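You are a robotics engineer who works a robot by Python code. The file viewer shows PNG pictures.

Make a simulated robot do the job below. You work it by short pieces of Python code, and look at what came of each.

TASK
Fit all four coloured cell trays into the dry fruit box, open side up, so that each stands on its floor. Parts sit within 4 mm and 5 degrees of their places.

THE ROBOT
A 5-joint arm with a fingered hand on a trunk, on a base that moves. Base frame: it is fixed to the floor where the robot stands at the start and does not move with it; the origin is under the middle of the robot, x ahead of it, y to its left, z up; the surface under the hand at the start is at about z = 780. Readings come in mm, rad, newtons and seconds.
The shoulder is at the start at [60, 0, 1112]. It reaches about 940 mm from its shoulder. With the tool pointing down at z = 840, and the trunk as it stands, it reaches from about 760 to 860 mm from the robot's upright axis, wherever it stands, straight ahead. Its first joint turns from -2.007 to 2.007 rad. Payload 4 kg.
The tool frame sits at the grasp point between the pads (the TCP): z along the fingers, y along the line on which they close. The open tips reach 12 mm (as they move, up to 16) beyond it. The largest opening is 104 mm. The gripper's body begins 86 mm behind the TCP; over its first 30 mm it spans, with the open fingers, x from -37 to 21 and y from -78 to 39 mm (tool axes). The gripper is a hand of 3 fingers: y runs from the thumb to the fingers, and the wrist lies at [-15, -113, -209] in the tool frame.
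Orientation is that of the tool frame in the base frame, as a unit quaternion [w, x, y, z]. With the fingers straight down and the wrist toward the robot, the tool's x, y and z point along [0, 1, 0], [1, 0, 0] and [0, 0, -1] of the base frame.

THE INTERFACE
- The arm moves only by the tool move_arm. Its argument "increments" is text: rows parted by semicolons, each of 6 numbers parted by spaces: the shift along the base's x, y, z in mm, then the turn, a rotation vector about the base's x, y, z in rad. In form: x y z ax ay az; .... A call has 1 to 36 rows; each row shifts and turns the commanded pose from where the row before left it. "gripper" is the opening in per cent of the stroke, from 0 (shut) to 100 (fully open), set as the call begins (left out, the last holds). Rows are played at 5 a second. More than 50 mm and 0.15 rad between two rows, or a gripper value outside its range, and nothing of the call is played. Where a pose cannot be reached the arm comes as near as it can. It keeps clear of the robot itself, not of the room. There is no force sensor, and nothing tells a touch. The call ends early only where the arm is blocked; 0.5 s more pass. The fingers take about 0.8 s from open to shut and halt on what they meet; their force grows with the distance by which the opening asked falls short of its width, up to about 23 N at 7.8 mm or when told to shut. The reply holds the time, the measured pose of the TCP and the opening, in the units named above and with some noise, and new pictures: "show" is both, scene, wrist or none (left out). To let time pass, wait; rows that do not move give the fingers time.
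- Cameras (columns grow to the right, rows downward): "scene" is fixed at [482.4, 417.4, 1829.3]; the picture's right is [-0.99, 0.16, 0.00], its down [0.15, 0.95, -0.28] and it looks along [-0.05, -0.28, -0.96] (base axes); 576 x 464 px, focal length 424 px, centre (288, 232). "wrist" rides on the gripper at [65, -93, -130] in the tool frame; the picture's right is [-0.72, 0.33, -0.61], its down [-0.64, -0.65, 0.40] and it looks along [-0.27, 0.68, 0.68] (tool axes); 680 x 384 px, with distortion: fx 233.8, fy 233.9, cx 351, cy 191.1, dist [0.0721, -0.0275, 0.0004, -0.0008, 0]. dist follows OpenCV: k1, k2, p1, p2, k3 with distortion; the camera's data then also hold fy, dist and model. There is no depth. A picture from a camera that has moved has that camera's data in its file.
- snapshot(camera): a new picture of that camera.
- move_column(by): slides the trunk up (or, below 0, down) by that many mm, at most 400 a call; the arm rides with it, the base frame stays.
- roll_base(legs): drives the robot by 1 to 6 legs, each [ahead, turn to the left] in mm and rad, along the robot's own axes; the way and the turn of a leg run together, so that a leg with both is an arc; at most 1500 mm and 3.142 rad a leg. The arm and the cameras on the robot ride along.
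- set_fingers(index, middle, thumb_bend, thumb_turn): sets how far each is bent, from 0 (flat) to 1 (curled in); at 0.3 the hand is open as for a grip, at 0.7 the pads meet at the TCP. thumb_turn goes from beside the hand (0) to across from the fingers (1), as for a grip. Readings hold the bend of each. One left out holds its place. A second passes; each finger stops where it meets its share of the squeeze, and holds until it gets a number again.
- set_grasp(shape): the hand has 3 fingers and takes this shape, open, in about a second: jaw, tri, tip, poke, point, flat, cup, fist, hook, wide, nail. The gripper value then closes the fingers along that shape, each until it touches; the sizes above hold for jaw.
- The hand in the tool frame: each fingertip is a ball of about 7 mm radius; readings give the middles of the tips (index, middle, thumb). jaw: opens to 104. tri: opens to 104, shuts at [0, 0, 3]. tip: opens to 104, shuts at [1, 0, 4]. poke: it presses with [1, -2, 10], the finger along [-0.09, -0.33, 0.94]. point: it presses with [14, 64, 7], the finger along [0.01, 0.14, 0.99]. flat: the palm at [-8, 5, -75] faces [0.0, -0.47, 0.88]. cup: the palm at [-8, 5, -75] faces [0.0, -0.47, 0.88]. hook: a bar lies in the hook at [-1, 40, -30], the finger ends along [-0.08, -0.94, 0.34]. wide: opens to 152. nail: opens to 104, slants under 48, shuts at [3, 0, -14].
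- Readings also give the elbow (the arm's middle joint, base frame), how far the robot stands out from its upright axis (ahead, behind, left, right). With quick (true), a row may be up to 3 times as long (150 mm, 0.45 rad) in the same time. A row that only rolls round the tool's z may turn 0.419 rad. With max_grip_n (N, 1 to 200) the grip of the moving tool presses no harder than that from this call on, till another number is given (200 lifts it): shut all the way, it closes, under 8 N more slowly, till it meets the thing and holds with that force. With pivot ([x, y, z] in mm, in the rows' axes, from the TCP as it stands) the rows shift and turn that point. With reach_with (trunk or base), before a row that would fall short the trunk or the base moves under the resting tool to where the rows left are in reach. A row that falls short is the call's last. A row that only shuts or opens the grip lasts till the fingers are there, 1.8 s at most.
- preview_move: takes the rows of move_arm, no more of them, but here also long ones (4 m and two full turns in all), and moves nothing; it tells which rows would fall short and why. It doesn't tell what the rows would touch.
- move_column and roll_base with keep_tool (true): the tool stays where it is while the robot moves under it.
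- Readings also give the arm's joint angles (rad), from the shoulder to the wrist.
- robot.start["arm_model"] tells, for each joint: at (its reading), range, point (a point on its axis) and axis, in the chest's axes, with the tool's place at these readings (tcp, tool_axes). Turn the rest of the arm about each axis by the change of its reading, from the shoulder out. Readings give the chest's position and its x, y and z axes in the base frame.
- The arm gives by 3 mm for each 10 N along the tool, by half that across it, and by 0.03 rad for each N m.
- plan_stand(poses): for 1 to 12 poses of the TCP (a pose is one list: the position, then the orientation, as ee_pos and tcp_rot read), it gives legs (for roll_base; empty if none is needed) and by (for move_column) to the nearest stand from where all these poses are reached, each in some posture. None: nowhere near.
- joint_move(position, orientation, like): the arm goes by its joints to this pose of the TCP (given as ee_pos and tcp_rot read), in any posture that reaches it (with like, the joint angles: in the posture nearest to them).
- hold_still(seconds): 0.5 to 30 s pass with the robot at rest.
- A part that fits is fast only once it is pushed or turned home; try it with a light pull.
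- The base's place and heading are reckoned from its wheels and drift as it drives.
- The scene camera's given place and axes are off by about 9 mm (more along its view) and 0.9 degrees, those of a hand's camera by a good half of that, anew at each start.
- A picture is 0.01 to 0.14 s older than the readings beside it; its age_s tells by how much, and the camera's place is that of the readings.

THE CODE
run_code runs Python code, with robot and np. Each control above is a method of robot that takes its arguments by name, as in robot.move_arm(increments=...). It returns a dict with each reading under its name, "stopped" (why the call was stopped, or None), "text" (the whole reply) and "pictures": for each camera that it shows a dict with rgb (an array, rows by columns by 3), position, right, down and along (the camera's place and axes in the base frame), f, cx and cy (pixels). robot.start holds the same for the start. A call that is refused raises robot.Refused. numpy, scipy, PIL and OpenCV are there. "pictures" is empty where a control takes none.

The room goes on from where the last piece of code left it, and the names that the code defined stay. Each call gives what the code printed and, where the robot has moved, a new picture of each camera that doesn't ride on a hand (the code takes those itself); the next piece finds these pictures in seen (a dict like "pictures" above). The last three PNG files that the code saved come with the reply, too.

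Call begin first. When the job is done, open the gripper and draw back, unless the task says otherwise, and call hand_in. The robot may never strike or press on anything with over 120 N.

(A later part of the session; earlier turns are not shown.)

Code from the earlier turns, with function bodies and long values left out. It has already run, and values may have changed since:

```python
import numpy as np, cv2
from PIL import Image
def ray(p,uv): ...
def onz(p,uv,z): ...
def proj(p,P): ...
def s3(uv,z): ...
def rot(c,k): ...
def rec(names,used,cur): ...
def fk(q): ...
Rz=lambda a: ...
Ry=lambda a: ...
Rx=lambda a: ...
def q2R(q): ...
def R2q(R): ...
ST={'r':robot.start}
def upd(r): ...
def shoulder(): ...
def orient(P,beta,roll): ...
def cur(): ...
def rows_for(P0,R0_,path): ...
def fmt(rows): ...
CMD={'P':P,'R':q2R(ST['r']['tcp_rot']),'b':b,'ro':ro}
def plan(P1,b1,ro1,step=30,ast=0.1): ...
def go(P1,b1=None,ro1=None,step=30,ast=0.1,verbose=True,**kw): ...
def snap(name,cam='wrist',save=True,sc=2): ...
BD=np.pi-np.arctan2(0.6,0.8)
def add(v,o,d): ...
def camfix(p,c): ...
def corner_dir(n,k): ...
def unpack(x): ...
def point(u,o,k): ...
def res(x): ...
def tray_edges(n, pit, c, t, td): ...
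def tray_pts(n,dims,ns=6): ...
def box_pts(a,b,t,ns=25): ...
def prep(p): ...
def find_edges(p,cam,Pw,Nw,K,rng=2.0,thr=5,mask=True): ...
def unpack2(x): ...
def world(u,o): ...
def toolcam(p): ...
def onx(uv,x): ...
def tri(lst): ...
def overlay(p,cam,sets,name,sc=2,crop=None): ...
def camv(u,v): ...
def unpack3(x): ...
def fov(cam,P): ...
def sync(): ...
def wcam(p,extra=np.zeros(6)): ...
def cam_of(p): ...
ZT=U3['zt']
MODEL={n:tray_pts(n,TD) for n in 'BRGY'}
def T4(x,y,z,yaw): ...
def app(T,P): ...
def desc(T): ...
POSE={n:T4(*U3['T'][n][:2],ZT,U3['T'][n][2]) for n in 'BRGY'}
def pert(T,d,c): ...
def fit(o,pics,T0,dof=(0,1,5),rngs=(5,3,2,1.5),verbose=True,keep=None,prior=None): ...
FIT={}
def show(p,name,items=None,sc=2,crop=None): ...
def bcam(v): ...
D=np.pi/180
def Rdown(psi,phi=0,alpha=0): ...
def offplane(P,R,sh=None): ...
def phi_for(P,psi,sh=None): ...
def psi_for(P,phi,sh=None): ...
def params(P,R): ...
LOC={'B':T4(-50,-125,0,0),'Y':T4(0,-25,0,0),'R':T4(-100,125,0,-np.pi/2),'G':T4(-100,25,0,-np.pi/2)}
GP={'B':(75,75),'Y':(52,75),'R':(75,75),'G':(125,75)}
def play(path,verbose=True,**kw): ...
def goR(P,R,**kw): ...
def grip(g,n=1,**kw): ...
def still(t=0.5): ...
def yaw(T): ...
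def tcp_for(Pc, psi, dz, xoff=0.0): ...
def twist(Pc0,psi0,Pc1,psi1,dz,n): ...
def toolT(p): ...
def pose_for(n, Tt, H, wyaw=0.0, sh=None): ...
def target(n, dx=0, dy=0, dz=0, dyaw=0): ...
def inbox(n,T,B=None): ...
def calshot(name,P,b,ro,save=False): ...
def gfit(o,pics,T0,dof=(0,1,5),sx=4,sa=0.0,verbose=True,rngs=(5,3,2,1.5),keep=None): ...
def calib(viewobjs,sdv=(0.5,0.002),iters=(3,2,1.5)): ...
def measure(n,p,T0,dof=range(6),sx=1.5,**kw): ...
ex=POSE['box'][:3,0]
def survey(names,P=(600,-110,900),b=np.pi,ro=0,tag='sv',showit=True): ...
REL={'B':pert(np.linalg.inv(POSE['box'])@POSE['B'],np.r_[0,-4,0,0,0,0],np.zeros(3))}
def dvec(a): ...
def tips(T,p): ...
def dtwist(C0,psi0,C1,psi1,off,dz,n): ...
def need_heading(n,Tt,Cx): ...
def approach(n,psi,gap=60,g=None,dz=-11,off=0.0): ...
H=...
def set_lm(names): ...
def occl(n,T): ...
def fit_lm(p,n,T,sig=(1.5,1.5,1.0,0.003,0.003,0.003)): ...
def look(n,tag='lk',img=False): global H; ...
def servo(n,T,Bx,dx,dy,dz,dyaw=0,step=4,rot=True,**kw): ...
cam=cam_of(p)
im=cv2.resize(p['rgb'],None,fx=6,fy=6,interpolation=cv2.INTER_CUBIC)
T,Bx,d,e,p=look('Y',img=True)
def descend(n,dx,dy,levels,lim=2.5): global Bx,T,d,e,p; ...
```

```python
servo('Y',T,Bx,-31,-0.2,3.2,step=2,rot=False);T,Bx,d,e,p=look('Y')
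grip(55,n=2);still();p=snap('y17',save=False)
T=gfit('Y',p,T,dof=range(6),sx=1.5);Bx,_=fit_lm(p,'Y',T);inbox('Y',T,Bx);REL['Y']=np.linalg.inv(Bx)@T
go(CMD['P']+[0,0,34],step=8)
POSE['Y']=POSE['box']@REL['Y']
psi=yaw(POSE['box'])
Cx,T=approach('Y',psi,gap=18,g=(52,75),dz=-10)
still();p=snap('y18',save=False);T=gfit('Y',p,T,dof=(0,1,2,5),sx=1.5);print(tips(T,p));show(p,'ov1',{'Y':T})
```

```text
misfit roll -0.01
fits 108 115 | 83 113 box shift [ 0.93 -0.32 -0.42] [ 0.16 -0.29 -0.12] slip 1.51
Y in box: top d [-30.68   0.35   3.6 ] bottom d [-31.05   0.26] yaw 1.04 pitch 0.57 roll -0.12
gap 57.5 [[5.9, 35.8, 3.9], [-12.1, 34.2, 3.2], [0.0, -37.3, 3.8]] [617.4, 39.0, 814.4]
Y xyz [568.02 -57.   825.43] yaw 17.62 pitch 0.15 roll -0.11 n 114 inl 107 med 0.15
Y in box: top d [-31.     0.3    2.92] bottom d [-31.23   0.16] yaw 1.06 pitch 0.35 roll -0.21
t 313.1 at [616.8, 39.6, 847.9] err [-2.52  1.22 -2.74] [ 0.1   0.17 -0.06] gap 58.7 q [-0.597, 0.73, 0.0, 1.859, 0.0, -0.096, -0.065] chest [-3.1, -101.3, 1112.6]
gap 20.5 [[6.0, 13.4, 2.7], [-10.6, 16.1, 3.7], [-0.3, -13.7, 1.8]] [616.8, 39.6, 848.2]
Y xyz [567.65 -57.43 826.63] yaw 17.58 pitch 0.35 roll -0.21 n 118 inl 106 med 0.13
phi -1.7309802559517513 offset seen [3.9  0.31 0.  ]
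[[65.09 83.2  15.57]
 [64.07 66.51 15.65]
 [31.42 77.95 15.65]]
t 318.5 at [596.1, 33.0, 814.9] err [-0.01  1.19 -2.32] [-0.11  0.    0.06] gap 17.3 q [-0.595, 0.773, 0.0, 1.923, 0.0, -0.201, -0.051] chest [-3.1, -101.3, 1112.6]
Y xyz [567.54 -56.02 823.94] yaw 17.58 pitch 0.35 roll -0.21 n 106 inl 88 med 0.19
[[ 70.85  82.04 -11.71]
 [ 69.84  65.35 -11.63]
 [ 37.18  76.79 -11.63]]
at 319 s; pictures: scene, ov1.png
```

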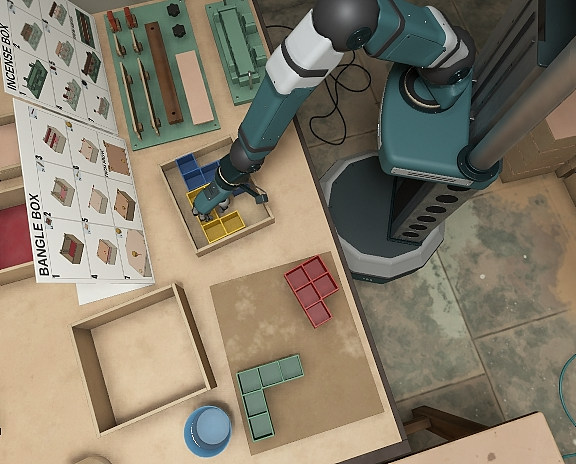

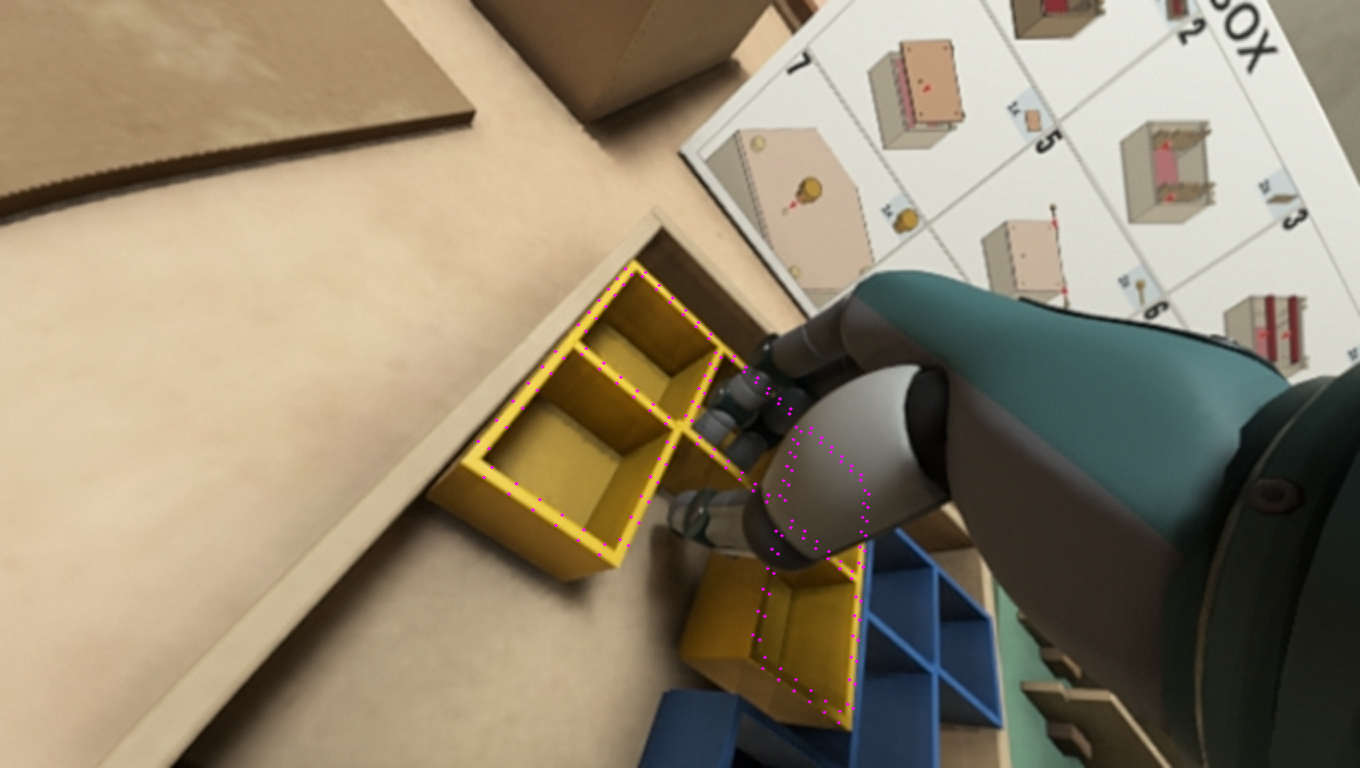

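```python
def slide(vec,step=3):
    P0=CMD['P'];R=CMD['R'];h=np.arctan2(R[1,1],R[0,1]);n=max(1,int(np.ceil(np.linalg.norm(vec)/step)))
    c0=P0+R@np.array([-1.5,0,3.5])
    return play([tcp_for(c0+vec*k/n,h,0)[:2] for k in range(1,n+1)],verbose=False)
def where(n,guess,img=True):
    still(0.6);p=snap('wh',save=False)
    T=gfit(n,p,guess,dof=(0,1,2,5),sx=2.5,verbose=False);a=dict(FIT);Bx,dd=fit_lm(p,n,T)
    print('fits',a['inl'],a['n'],'|',FIT['inl'],FIT['n'],'box shift',dd[:3],dd[3:]/D);d,e=inbox(n,T,Bx);print(tips(T,p).tolist())
    if img: show(p,'ov1',{n:T,'lm':Bx})
    return T,Bx,d,e
slide(ex*33)
T,Bx,d,e=where('Y',POSE['box']@pert(LOC['Y'],np.r_[-5,0.3,3.3,0,0,0],np.zeros(3)))
```

```text
fits 100 108 | 72 98 box shift [2.48 0.52 1.1 ] [ 0.19 -0.09 -0.19]
Y in box: top d [0.12 0.05 2.88] bottom d [ 0.03 -0.05] yaw 0.69 pitch 0.14 roll -0.16
[[71.55566695057394, 82.7185359206012, -12.851381903361471], [69.92394310593272, 65.5962698118411, -13.737655335003524], [37.91295170632577, 77.28240107741863, -12.575430891114479]]
at 322 s; pictures: scene, ov1.png
```

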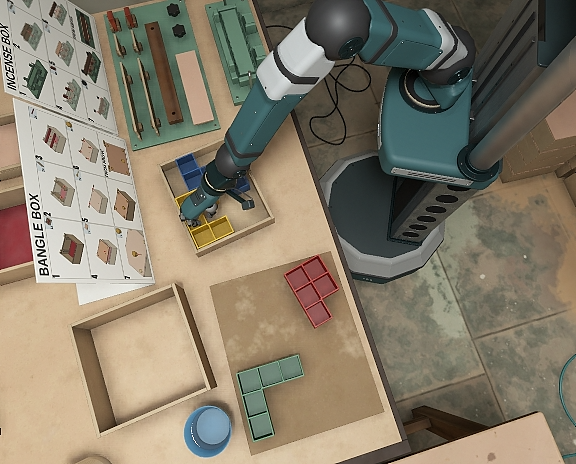

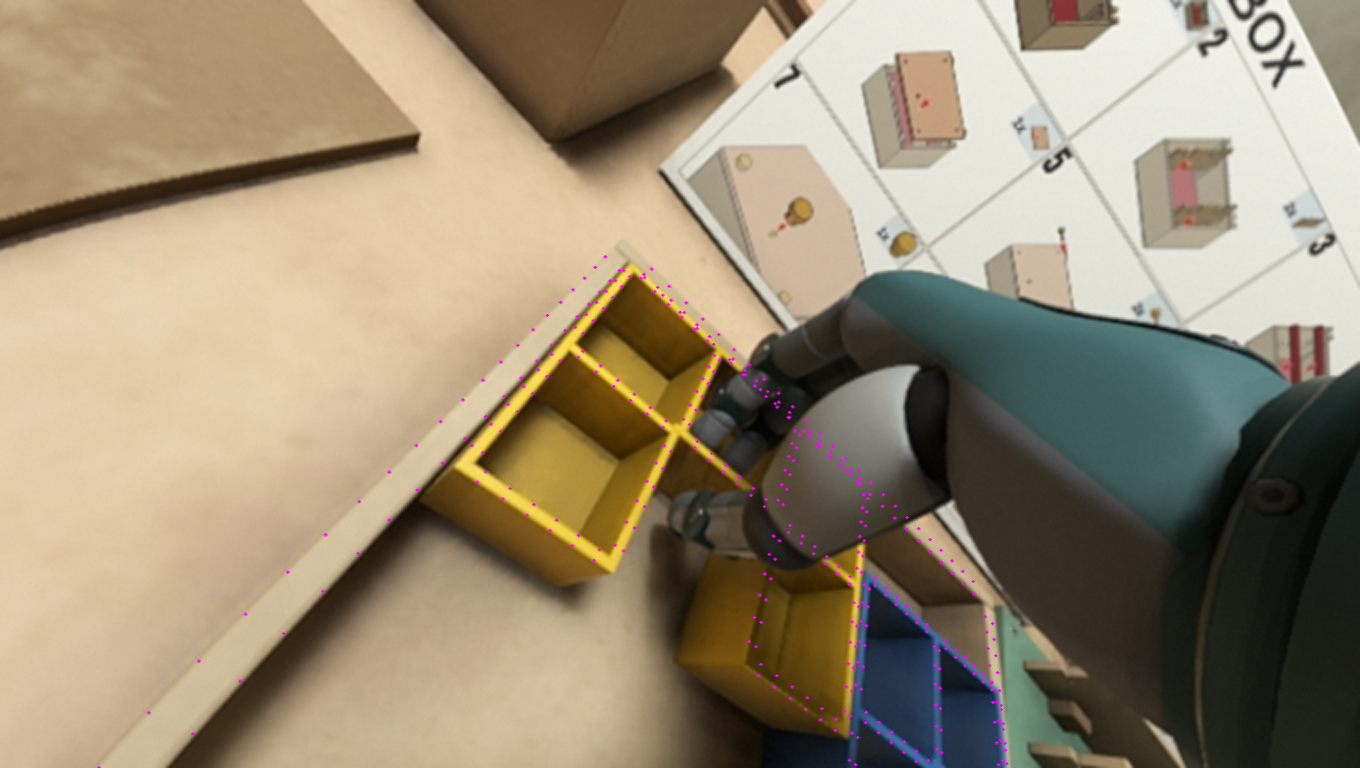

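```python
slide(ex*1.5,step=1);slide(-ex*4,step=2)
go(CMD['P']+[0,0,50],step=8);grip(25)
REL['Y']=pert(LOC['Y'],np.r_[0.8,0,3.3,0,0,0],np.zeros(3))
p,out=survey(['B','Y'],P=(590,-110,900))
```

```text
t 325.8 at [622.9, 42.6, 865.0] err [-2.41  1.99 -2.22] [-0.03  0.    0.06] gap 18.5 q [-0.599, 0.705, 0.0, 1.836, 0.0, -0.045, -0.049] chest [-3.1, -101.3, 1112.6]
gap 24.5 [[6.0, 19.9, 3.9], [-11.1, 20.3, 4.1], [-1.7, -21.3, 3.3]] [622.8, 42.4, 864.9]
box xyz [588.5  -23.6  820.49] yaw 16.57 pitch 0.00 roll 0.00 n 109 inl 108 med 0.11
B xyz [ 538.71 -169.52  824.05] yaw 16.46 pitch 0.00 roll 0.00 n 169 inl 166 med 0.07
B in box: top d [-39.19  -0.8    3.56] bottom d [-39.19  -0.8 ] yaw -0.11 pitch 0.00 roll 0.00
Y xyz [596.56 -47.13 823.7 ] yaw 16.81 pitch 0.00 roll 0.00 n 181 inl 171 med 0.16
Y in box: top d [0.7  0.46 3.21] bottom d [0.7  0.46] yaw 0.24 pitch 0.00 roll 0.00
at 329 s; pictures: scene, ov1.png
```

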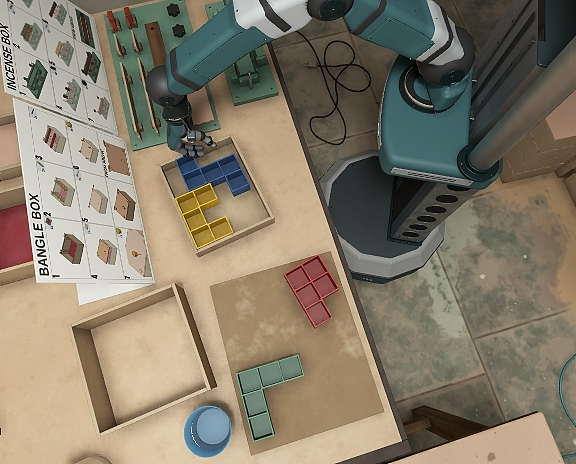

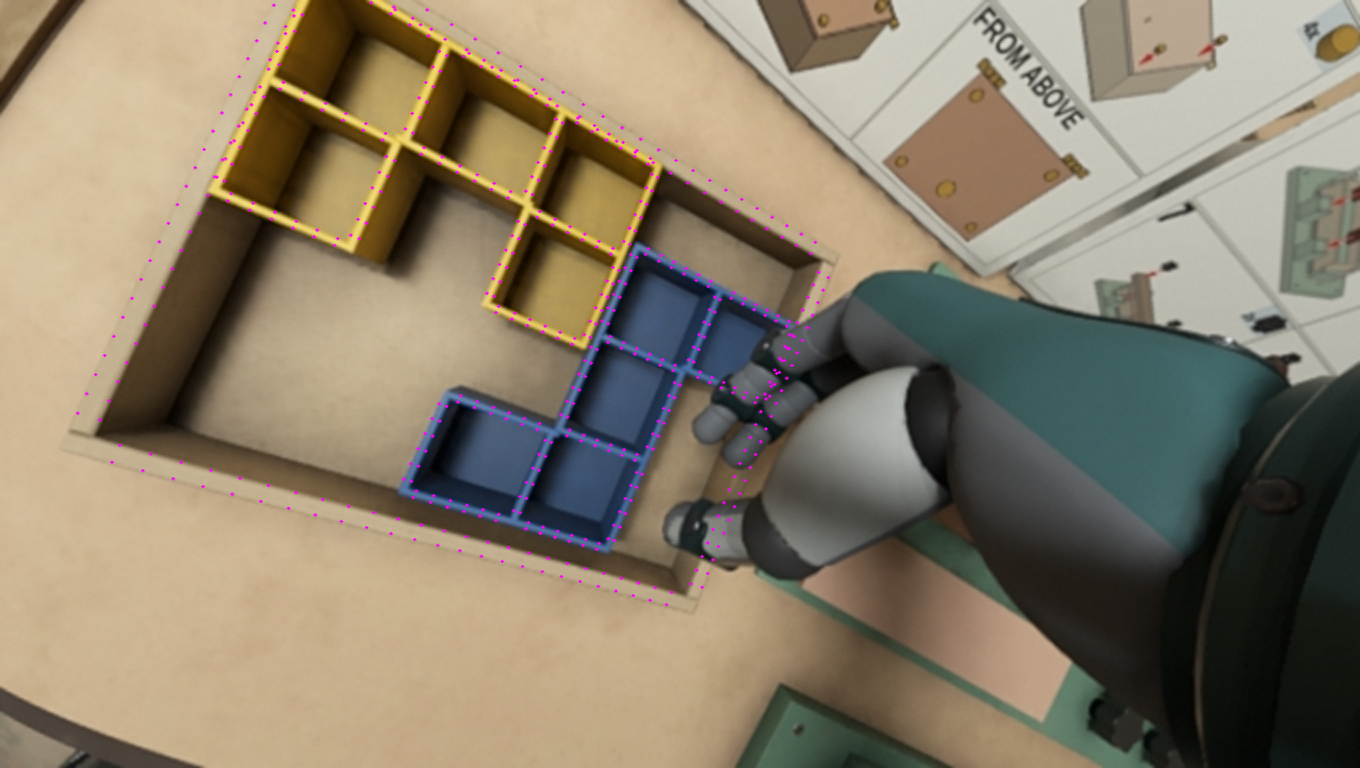

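```python
POSE['Y']=POSE['box']@REL['Y']
go([480,120,920],BD,0,verbose=False)
psi=yaw(POSE['R'])+45*D
Cx,T=approach('R',psi,gap=37,g=(50,50),off=3.5)
grip(0,n=5,max_grip_n=3);still();p=snap('r1',save=False)
T=gfit('R',p,T,dof=range(6),sx=1.5,sa=0.05);print(tips(T,p))
psi1=psi-22*D
play(dtwist(Cx,psi,Cx+[8,2,0],psi1,3.5,-11,13));still();p=snap('r2',save=False)
T=gfit('R',p,pert(T,np.r_[8,2,0,0,0,psi1-psi],app(T,[50,50,0])[0]),dof=range(6),sx=2,sa=0.05);print(tips(T,p));show(p,'ov1',{'R':T})
```

```text
gap 36.7 [[5.5, 26.0, 3.6], [-10.9, 25.9, 4.2], [-0.1, -27.2, 2.7]] [478.2, 121.6, 917.1]
R xyz [354.31 184.63 824.26] yaw 20.68 pitch 0.00 roll 0.00 n 108 inl 96 med 0.19
phi -13.503668964352881 offset seen [ 0.28 -3.21  0.  ]
[[66.83 78.83 13.93]
 [78.18 67.43 17.15]
 [33.09 37.37 16.17]]
t 337.4 at [381.7, 252.1, 813.7] err [-0.94  1.62 -2.11] [-0.07  0.21 -0.04] gap 36.8 q [-1.19, 0.688, 0.0, 2.169, 0.0, -0.396, -0.38] chest [-3.2, -101.3, 1112.6]
gap 17.2 [[5.8, 16.1, 3.5], [-10.7, 15.4, 3.0], [0.2, -15.1, 3.8]] [382.8, 253.3, 812.6]
R xyz [350.99 190.02 822.15] yaw 15.46 pitch -0.97 roll 0.08 n 76 inl 62 med 0.19
[[ 53.93  67.93 -15.33]
 [ 65.82  57.24 -11.17]
 [ 38.29  40.39 -13.99]]
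phi end 1.4867447278498291
t 342.5 at [391.7, 253.8, 813.8] err [-1.15  2.   -2.5 ] [-0.    0.01  0.37] gap 15.7 chest z 1112.6
R xyz [336.95 206.84 825.58] yaw -4.90 pitch 0.24 roll 0.04 n 101 inl 90 med 0.16
[[ 56.8   67.39 -14.94]
 [ 68.03  54.88 -15.82]
 [ 41.27  39.82 -14.35]]
at 343 s; pictures: scene, ov1.png
```

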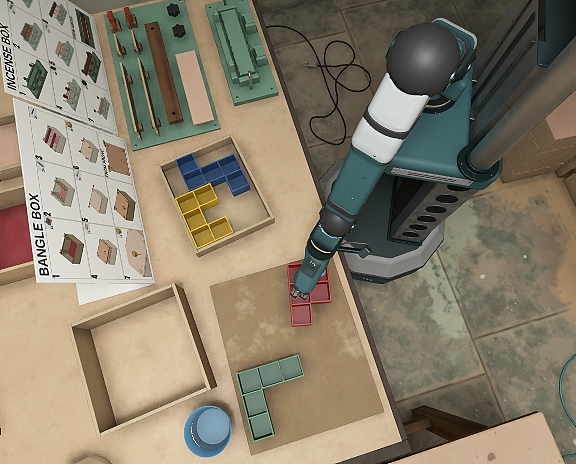

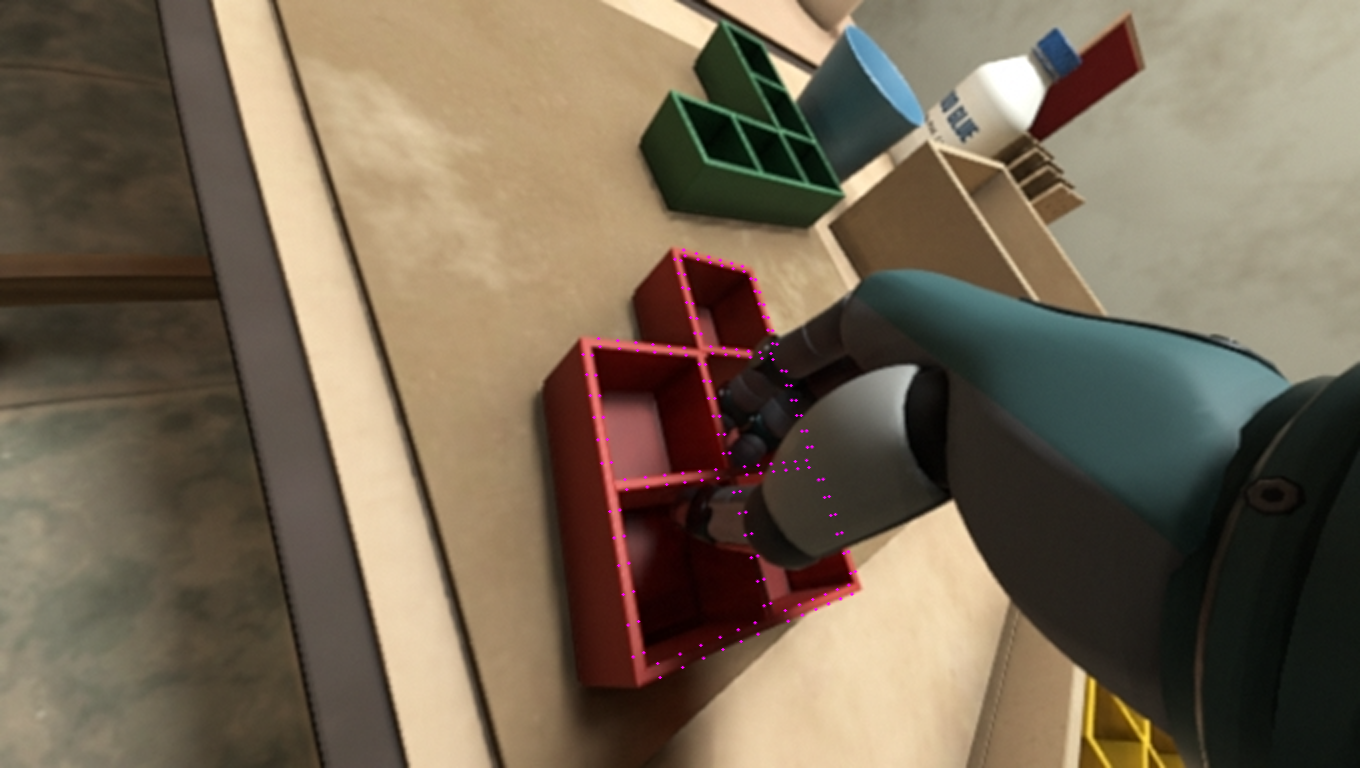

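```python
psi2=psi1-21*D
play(dtwist(Cx+[8,2,0],psi1,Cx+[20,8,0],psi2,3.5,-11,13));still();p=snap('r3',save=False)
T=gfit('R',p,pert(T,np.r_[12,6,0,0,0,psi2-psi1],app(T,[50,50,0])[0]),dof=range(6),sx=2,sa=0.05);print(tips(T,p))
grip(35,n=2)
go(CMD['P']-CMD['R'][:,2]*32,step=8);go(CMD['P']+[0,0,40],step=20);grip(25)
CMD['P']=CMD['P']+[-1.3,1.8,-2.3]
go([460,200,900],np.pi-0.2,0);still();p=snap('r4',save=False)
T=gfit('R',p,T4(*T[:2,3],ZT,yaw(T)),dof=(0,1,2,5),sx=3,sa=0.05);POSE['R']=T4(*T[:2,3],ZT,yaw(T));show(p,'ov1',{'R':T})
```

```text
phi end 16.669966989622456
t 345.9 at [406.2, 256.7, 812.7] err [-0.15  0.59 -3.85] [-0.04  0.2  -0.06] gap 15.9 chest z 1112.6
R xyz [335.71 235.19 825.62] yaw -27.45 pitch 0.27 roll -0.04 n 99 inl 89 med 0.15
[[ 58.1   68.11 -14.24]
 [ 68.96  56.34 -19.45]
 [ 42.19  41.02 -15.68]]
gap 37.0 [[5.9, 25.0, 3.5], [-10.2, 26.4, 4.7], [0.1, -25.6, 2.6]] [406.3, 256.6, 812.9]
t 349.3 at [410.2, 248.6, 842.7] err [ 0.28  0.95 -4.5 ] [ 0.1   0.21 -0.11] gap 36.7 q [-1.091, 0.632, 0.0, 2.182, 0.0, -0.37, 0.466] chest [-3.2, -101.4, 1112.6]
t 350.3 at [409.5, 248.6, 884.0] err [-0.42  0.95 -3.2 ] [ 0.2   0.15 -0.13] gap 36.7 q [-1.091, 0.518, 0.0, 2.201, 0.0, -0.278, 0.466] chest [-3.1, -101.2, 1112.6]
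gap 25.0 [[6.1, 19.2, 3.9], [-10.7, 20.1, 4.3], [-0.3, -20.4, 3.2]] [409.3, 248.7, 883.8]
t 353.7 at [460.2, 200.4, 900.1] err [0.2 0.4 0.1] [ 0.15 -0.05 -0.27] gap 26.4 q [-0.983, 0.63, 0.0, 1.735, 0.0, 0.574, 0.005] chest [-3.3, -101.3, 1112.6]
R xyz [342.42 233.93 824.71] yaw -27.20 pitch 0.00 roll 0.00 n 180 inl 138 med 0.23
at 354 s; pictures: scene, ov1.png
```

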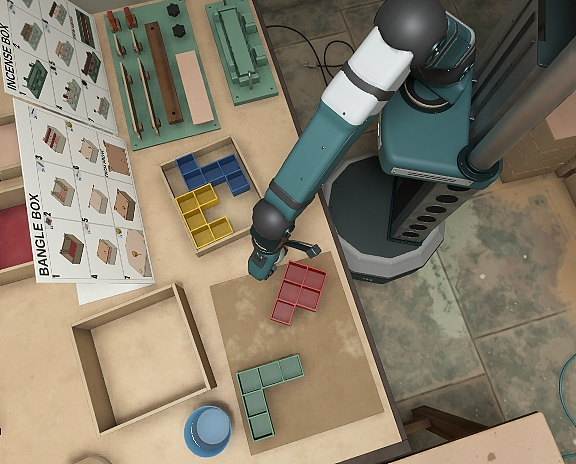

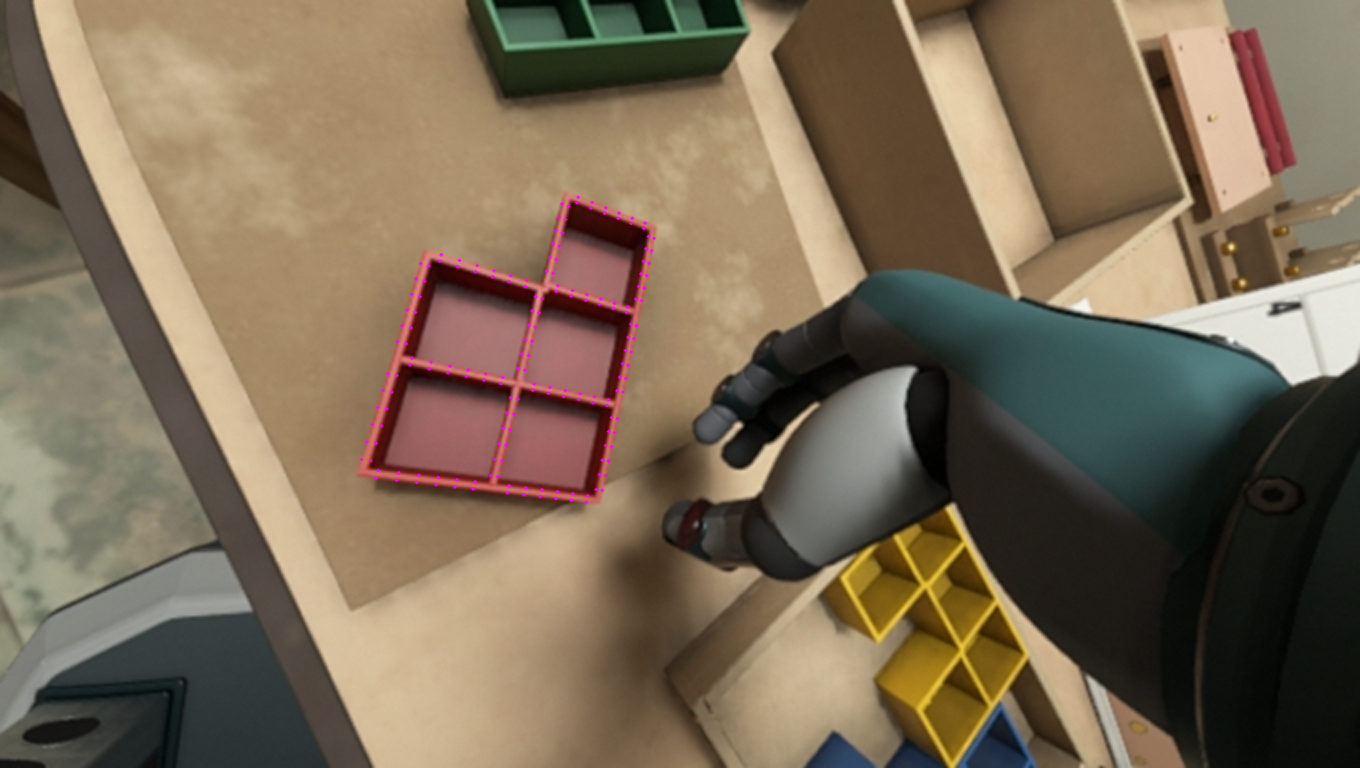

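```python
GP['R']=(72,75)
psi=yaw(POSE['R'])+np.pi/2
Cx,T=approach('R',psi,gap=64,g=(75,75))
C1=Cx+[15,15,0]
need,f=need_heading('R',target('R',-0.3,0.4,4),C1);print('need',need/D,f/D)
grip(0,n=5,max_grip_n=3);still();p=snap('r5',save=False);T=gfit('R',p,T,dof=(0,1,2,5),sx=1.5)
psi1=psi+(need-yaw(T)-np.pi/2)-1.2*D
play(dtwist(Cx,psi,C1,psi1,0,-11,11));grip(64,n=2);still();p=snap('r6',save=False)
T=gfit('R',p,pert(T,np.r_[15,15,0,0,0,psi1-psi],app(T,[75,75,0])[0]),dof=range(6),sx=2,sa=0.04);print(tips(T,p),yaw(T)/D+90);show(p,'ov1',{'R':T})
```

```text
gap 66.9 [[6.3, 39.7, 4.2], [-11.2, 40.6, 3.9], [0.2, -40.8, 4.0]] [460.3, 200.4, 900.0]
R xyz [341.07 234.01 824.6 ] yaw -27.33 pitch 0.00 roll 0.00 n 104 inl 84 med 0.18
phi -14.003013991234393 offset seen [-1.22 -0.74  0.  ]
[[ 68.45 115.92  15.78]
 [ 85.38 116.77  20.23]
 [ 74.06  35.4   17.52]]
t 360.4 at [440.4, 266.0, 816.3] err [ 0.25 -0.67  0.5 ] [ 0.05  0.24 -0.32] gap 67.0 q [-1.127, 0.745, 0.0, 2.0, 0.0, -0.288, -0.389] chest [-3.1, -101.3, 1112.6]
need 45.80871144348231 -1.6031124748302343
gap 48.6 [[6.2, 31.3, 3.9], [-10.6, 31.0, 4.2], [0.0, -34.1, 2.5]] [440.3, 266.1, 816.3]
R xyz [340.41 235.76 823.98] yaw -27.67 pitch 0.00 roll 0.00 n 90 inl 72 med 0.15
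phi end -1.1034684555569714
t 365.8 at [455.8, 281.0, 815.7] err [-0.28 -0.72 -0.54] [ 0.17 -0.08 -0.11] gap 49.2 chest z 1112.6
gap 65.5 [[5.7, 40.2, 3.6], [-11.2, 40.6, 4.5], [-0.6, -42.6, 3.2]] [455.7, 281.2, 816.1]
R xyz [348.92 280.58 824.32] yaw -44.66 pitch 0.04 roll 0.07 n 108 inl 79 med 0.18
[[ 70.21 115.67 -11.98]
 [ 87.13 115.96 -12.57]
 [ 75.98  32.83 -11.64]] 45.33676257197057
at 368 s; pictures: scene, ov1.png
```

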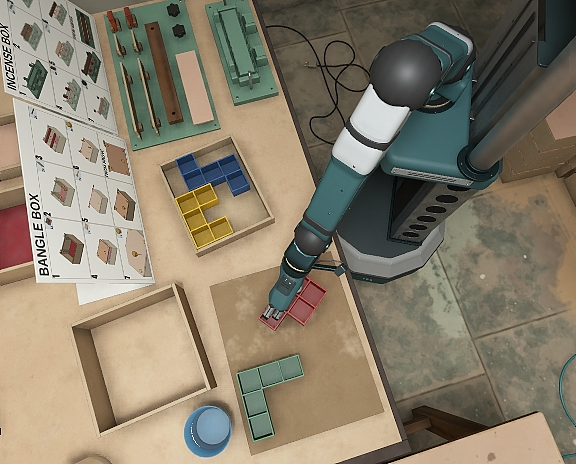

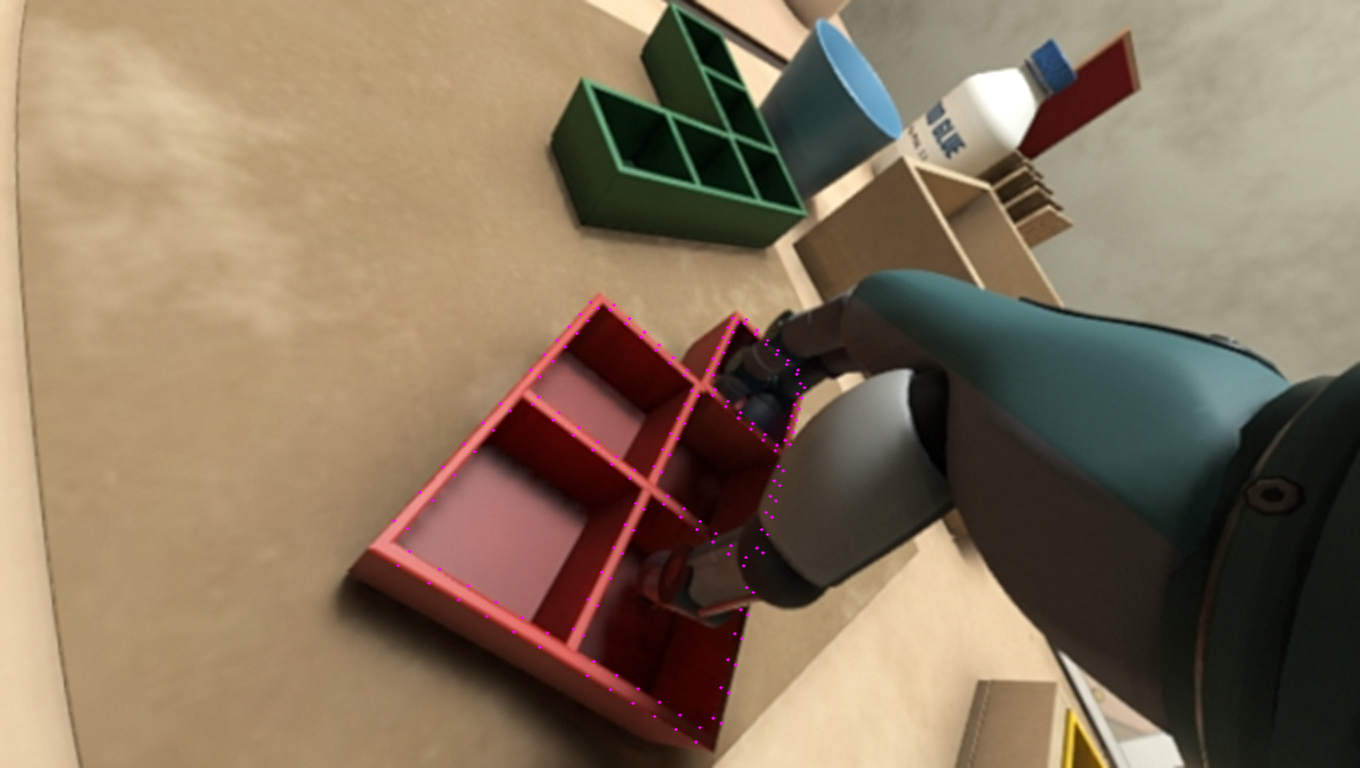

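```python
Cx=C1+6*dvec(psi1+np.pi/2)+0.8*dvec(psi1)
P,R,f=tcp_for(Cx,45.8*D,-12.5);goR(P,R,step=3)
grip(0,n=4,max_grip_n=16);still();p=snap('r7',save=False)
T=gfit('R',p,T,dof=range(6),sx=1.5);H=np.linalg.inv(toolT(p))@T
go(CMD['P']+[0,0,20],step=5)
for k in range(2):
    still(1);p=snap('r8',save=False)
    T=gfit('R',p,toolT(p)@H,dof=range(6),sx=1.5);H=np.linalg.inv(toolT(p))@T
print(tips(T,p));show(p,'ov1',{'R':T})
P,R,t=pose_for('R',target('R',-0.3,0.4,50),H);print('misfit',t/D)
```

```text
t 368.4 at [452.3, 285.4, 814.1] err [-0.08 -1.11 -0.63] [ 0.29 -0.17 -0.21] gap 65.5 q [-1.114, 0.785, 0.0, 1.901, 0.0, -0.194, -0.03] chest [-3.2, -101.2, 1112.6]
gap 46.1 [[6.2, 29.7, 4.9], [-10.4, 30.1, 4.0], [0.1, -33.3, 3.5]] [452.2, 285.6, 814.1]
R xyz [350.03 279.2  824.36] yaw -43.81 pitch 0.13 roll -0.14 n 88 inl 72 med 0.16
t 371.8 at [451.0, 287.6, 834.4] err [-1.38  1.09 -0.33] [ 0.23 -0.03 -0.35] gap 45.9 q [-1.115, 0.737, 0.0, 1.913, 0.0, -0.159, -0.028] chest [-3.1, -101.2, 1112.6]
R xyz [348.58 279.7  843.78] yaw -43.77 pitch -0.01 roll -0.13 n 89 inl 74 med 0.17
R xyz [348.71 280.91 842.37] yaw -44.41 pitch -1.17 roll -0.41 n 89 inl 72 med 0.17
[[ 63.2  106.32 -13.09]
 [ 80.3  106.46 -12.13]
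 [ 67.94  43.1  -12.75]]
misfit -1.4311648720229506
at 374 s; pictures: scene, ov1.png
```

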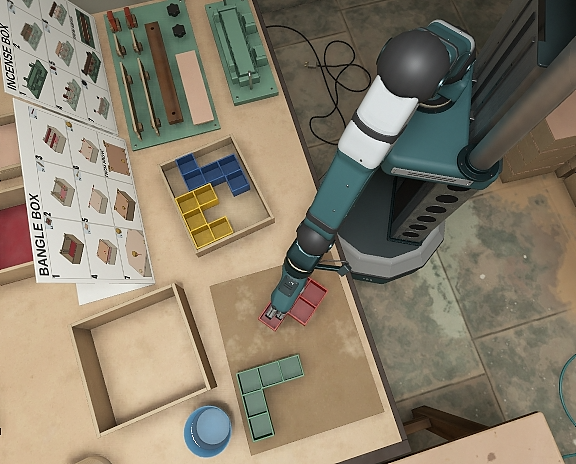

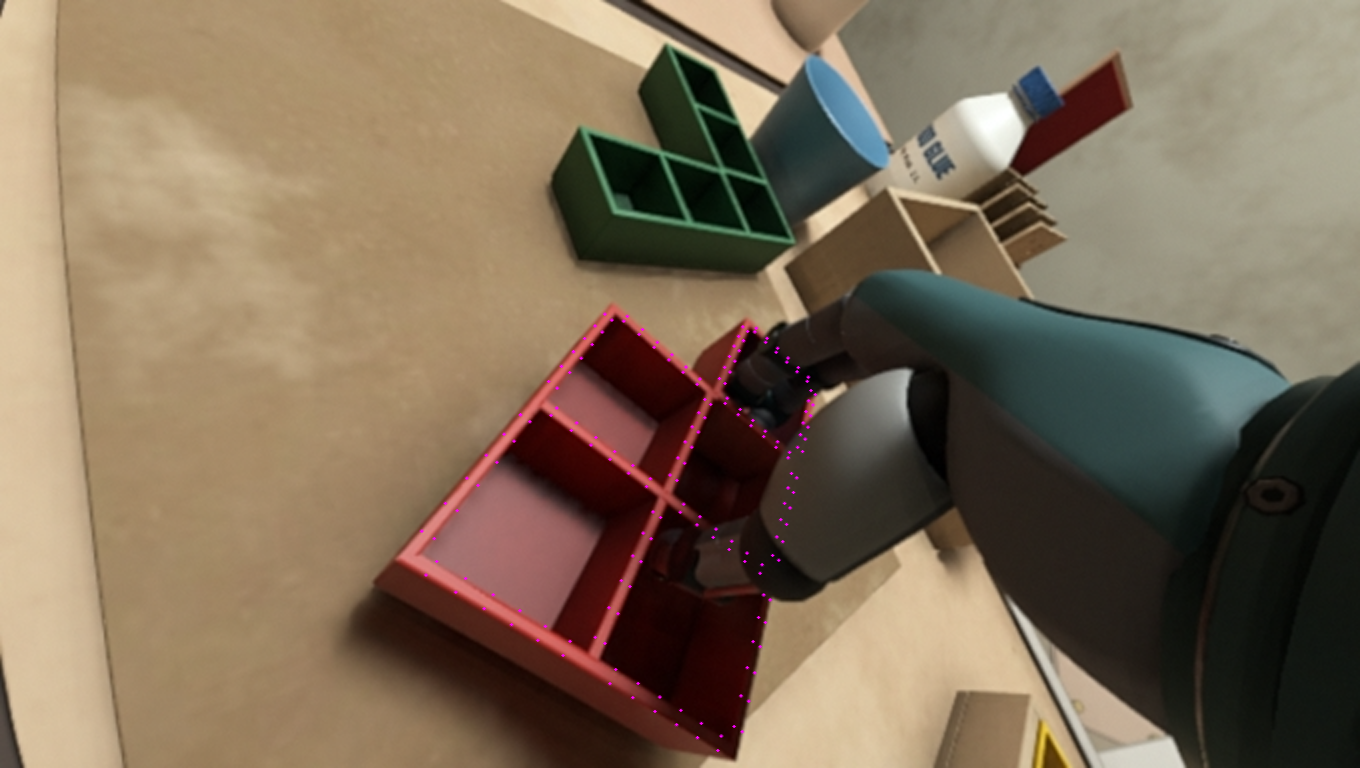

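```python
set_lm(['B','Y'])
go(CMD['P']+[0,0,45],step=12)
P,R,t=pose_for('R',target('R',0.3,0.2,68),H);goR(P,R,step=20)
P,R,t=pose_for('R',target('R',0.3,0.2,50),H);goR(P,R,step=8)
for k in range(3): T,Bx,d,e,p=look('R',img=True)
```

```text
t 374.9 at [452.2, 287.4, 878.9] err [-0.18  0.89 -0.83] [ 0.23 -0.03 -0.36] gap 45.7 q [-1.115, 0.63, 0.0, 1.929, 0.0, -0.068, -0.03] chest [-3.2, -101.3, 1112.6]
t 378.9 at [547.3, 24.8, 879.0] err [-0.63  0.06 -1.13] [-0.11  0.11  0.03] gap 45.8 q [-0.604, 0.527, 0.0, 2.138, 0.0, -0.178, -0.037] chest [-3.1, -101.3, 1112.6]
t 379.9 at [547.4, 25.6, 860.0] err [-0.53  0.86 -2.13] [-0.11  0.11  0.03] gap 45.9 q [-0.606, 0.579, 0.0, 2.126, 0.0, -0.218, -0.037] chest [-3.0, -101.3, 1112.6]
fits 85 101 | 131 180 box shift [ 2.78  0.67 -0.25] [ 0.19 -0.27 -0.04] slip 2.88
R in box: top d [-1.79  3.48 50.18] bottom d [-2.04  1.19] yaw 0.76 pitch 0.44 roll -3.45
fits 85 101 | 136 185 box shift [ 2.81  0.62 -0.28] [ 0.21 -0.26 -0.02] slip 0.05
R in box: top d [-1.79  3.52 50.19] bottom d [-2.05  1.2 ] yaw 0.73 pitch 0.43 roll -3.49
fits 84 101 | 136 186 box shift [ 2.83  0.64 -0.32] [ 0.2  -0.27 -0.03] slip 0.06
R in box: top d [-1.84  3.52 50.23] bottom d [-2.1   1.24] yaw 0.75 pitch 0.44 roll -3.43
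at 382 s; pictures: scene, ov1.png
```

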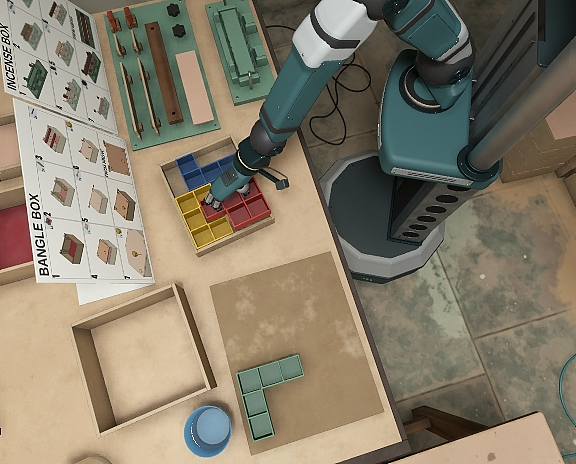

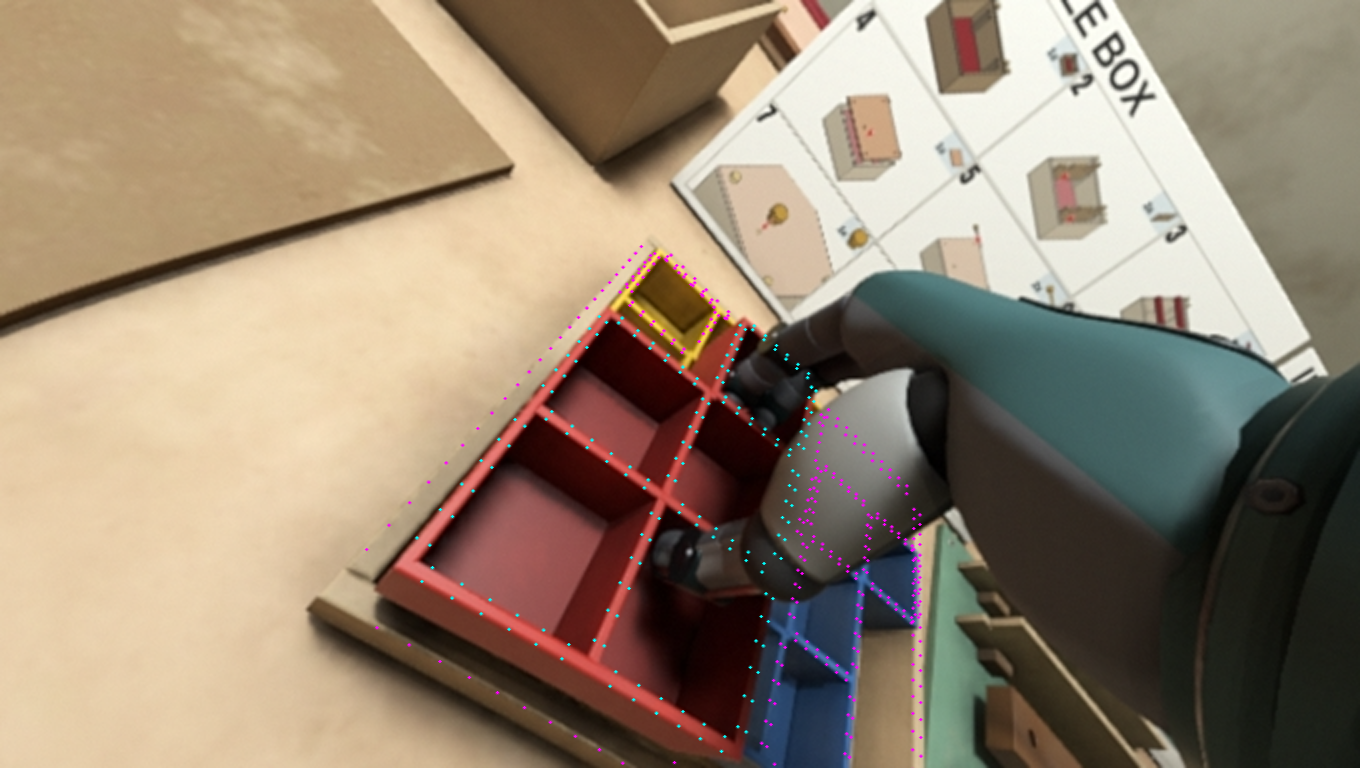

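```python
def sh_for(h):
    c=np.array(ST['r']['chest position']);return c+60*np.array([np.cos(h),np.sin(h),0])
def head(): a=ST['r']['chest axes'][0];return np.arctan2(a[1],a[0])
print(head()/D)
for h in [-70,-55,-40,-20,0,15,30]:
    print(h,pose_for('R',target('R',0.3,0.2,50),H,sh=sh_for(h*D))[2]/D)
```

```text
-19.627230610528336
-70 -0.96881550725958
-55 -1.1710985091890376
-40 -1.671256955364869
-20 -2.76504602835456
0 -4.226090426420386
15 -5.439407781865983
30 -6.63633170934304
at 382 s; pictures: none, as the robot has not moved
```

```python
go(CMD['P']+[0,0,25],step=8)
r=upd(robot.roll_base(legs=[[0,-37*D],[22,0]],keep_tool=True));print(r['text'])
sync()
P,R,t=pose_for('R',target('R',0.3,0.2,70),H);print('misfit',t/D)
goR(P,R,step=8)
T,Bx,d,e,p=look('R',img=True)
```

```text
t 382.9 at [548.8, 25.2, 887.6] err [0.87 0.46 0.47] [-0.11  0.11  0.03] gap 46.5 q [-0.606, 0.513, 0.0, 2.133, 0.0, -0.157, -0.037] chest [-3.2, -101.4, 1112.6]
time: 385.8
ee_pos: [548.3, 23.6, 886.7]
tcp_rot: [0.01, 0.596, 0.803, -0.001]
finger_gap: 45.8
shape: jaw
bend: [0.53, 0.53, 0.53, 1.0]
fingertips: [[5.0, 29.9, 4.5], [-10.7, 30.3, 3.4], [0.8, -32.3, 3.3]]
joint angles: [-0.822, 0.529, 0.0, 2.107, 0.0, -0.15, -0.024]
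elbow: [242.6, -76.4, 1386.1]
trunk travel left (down, up): [-625.0, 365.0]
robot x, y, heading: [-2.1, -98.6, -0.548]
stands out: [464.0, 286.0, 444.0, 326.0]
chest position: [-3.1, -101.3, 1112.6]
chest axes: [[0.8545, -0.5195, -0.0001], [0.5195, 0.8545, -0.0002], [0.0002, 0.0002, 1.0]]
cut short: leg 1
misfit -2.091730245049065
t 386.9 at [547.7, 23.4, 880.6] err [ 0.68 -0.5   0.36] [-0.11  0.07 -0.01] gap 45.8 q [-0.82, 0.543, 0.0, 2.107, 0.0, -0.161, -0.005] chest [-3.1, -101.4, 1112.6]
fits 87 98 | 108 145 box shift [1.68 0.82 0.33] [ 0.01 -0.21 -0.21] slip 1.59
R in box: top d [-2.5   1.04 68.97] bottom d [-2.59 -0.26] yaw -0.07 pitch 0.14 roll -1.97
at 388 s; pictures: scene, ov1.png
```

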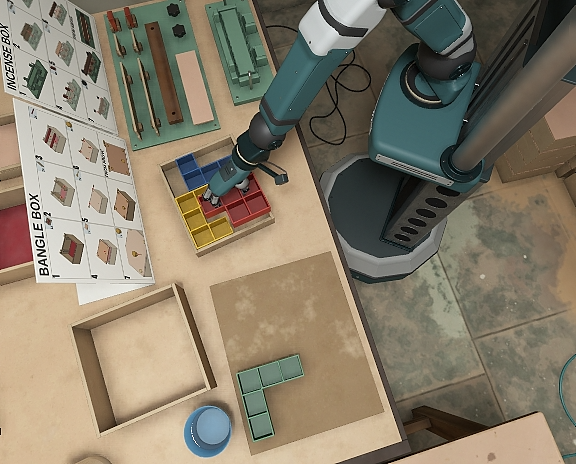

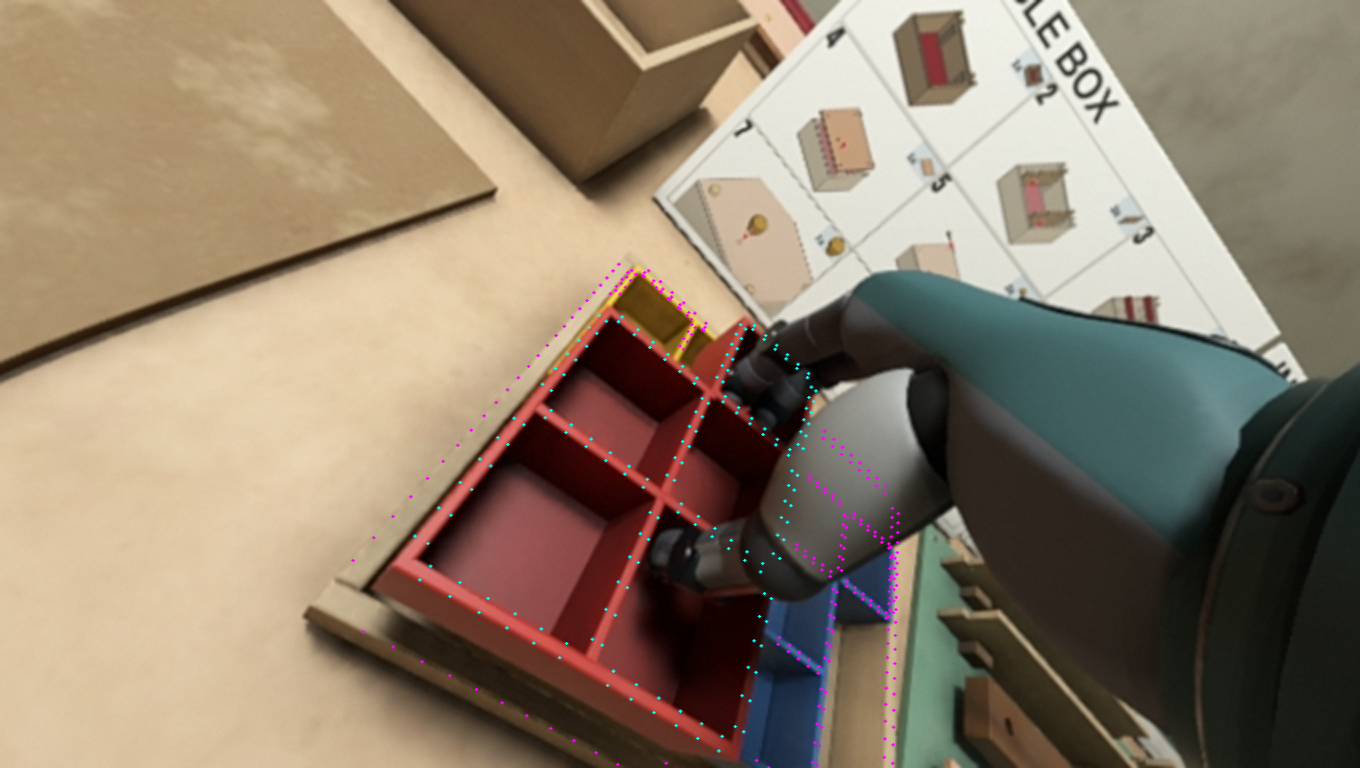

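```python
def base_step(leg,n,dx,dy,dz=70):
    r=upd(robot.roll_base(legs=[leg],keep_tool=True));print(r['stopped'],r['text'].splitlines()[-1],head()/D,r['chest position'])
    sync();P,R,t=pose_for(n,target(n,dx,dy,dz),H);print('misfit',t/D);goR(P,R,step=8,verbose=False);return t
for leg in ([0,-10*D],[0,-10*D],[0,-8*D],[11,0],[11,0]):
    t=base_step(leg,'R',0.3,0.2)
    if t>-0.1*D: break
T,Bx,d,e,p=look('R',img=True)
```

```text
None chest axes: [[0.7521, -0.659, -0.0001], [0.659, 0.7521, -0.0003], [0.0002, 0.0002, 1.0]] -41.22527295444433 [-3.1, -101.3, 1112.6]
misfit -1.6865391319166543
None chest axes: [[0.6292, -0.7772, 0.0], [0.7772, 0.6292, -0.0003], [0.0002, 0.0002, 1.0]] -51.007309410665904 [-3.1, -101.3, 1112.6]
misfit -1.345451199704999
None chest axes: [[0.5147, -0.8574, 0.0001], [0.8574, 0.5147, -0.0004], [0.0003, 0.0003, 1.0]] -59.023469803929466 [-3.0, -101.2, 1112.6]
misfit -1.163553078669948
None chest axes: [[0.514, -0.8578, 0.0004], [0.8578, 0.514, -0.0004], [0.0001, 0.0006, 1.0]] -59.06965208193212 [1.8, -110.1, 1112.1]
misfit -0.45431645037090984
None chest axes: [[0.5143, -0.8576, 0.0001], [0.8576, 0.5143, -0.0003], [0.0002, 0.0003, 1.0]] -59.04901757006044 [8.8, -120.3, 1112.1]
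misfit 0.3985777657271456
fits 87 102 | 112 140 box shift [ 2.6  -0.21  0.48] [ 0.   -0.21 -0.32] slip 2.52
R in box: top d [-3.36  1.81 70.63] bottom d [-3.65  1.5 ] yaw -0.58 pitch 0.44 roll -0.48
at 400 s; pictures: scene, ov1.png
```

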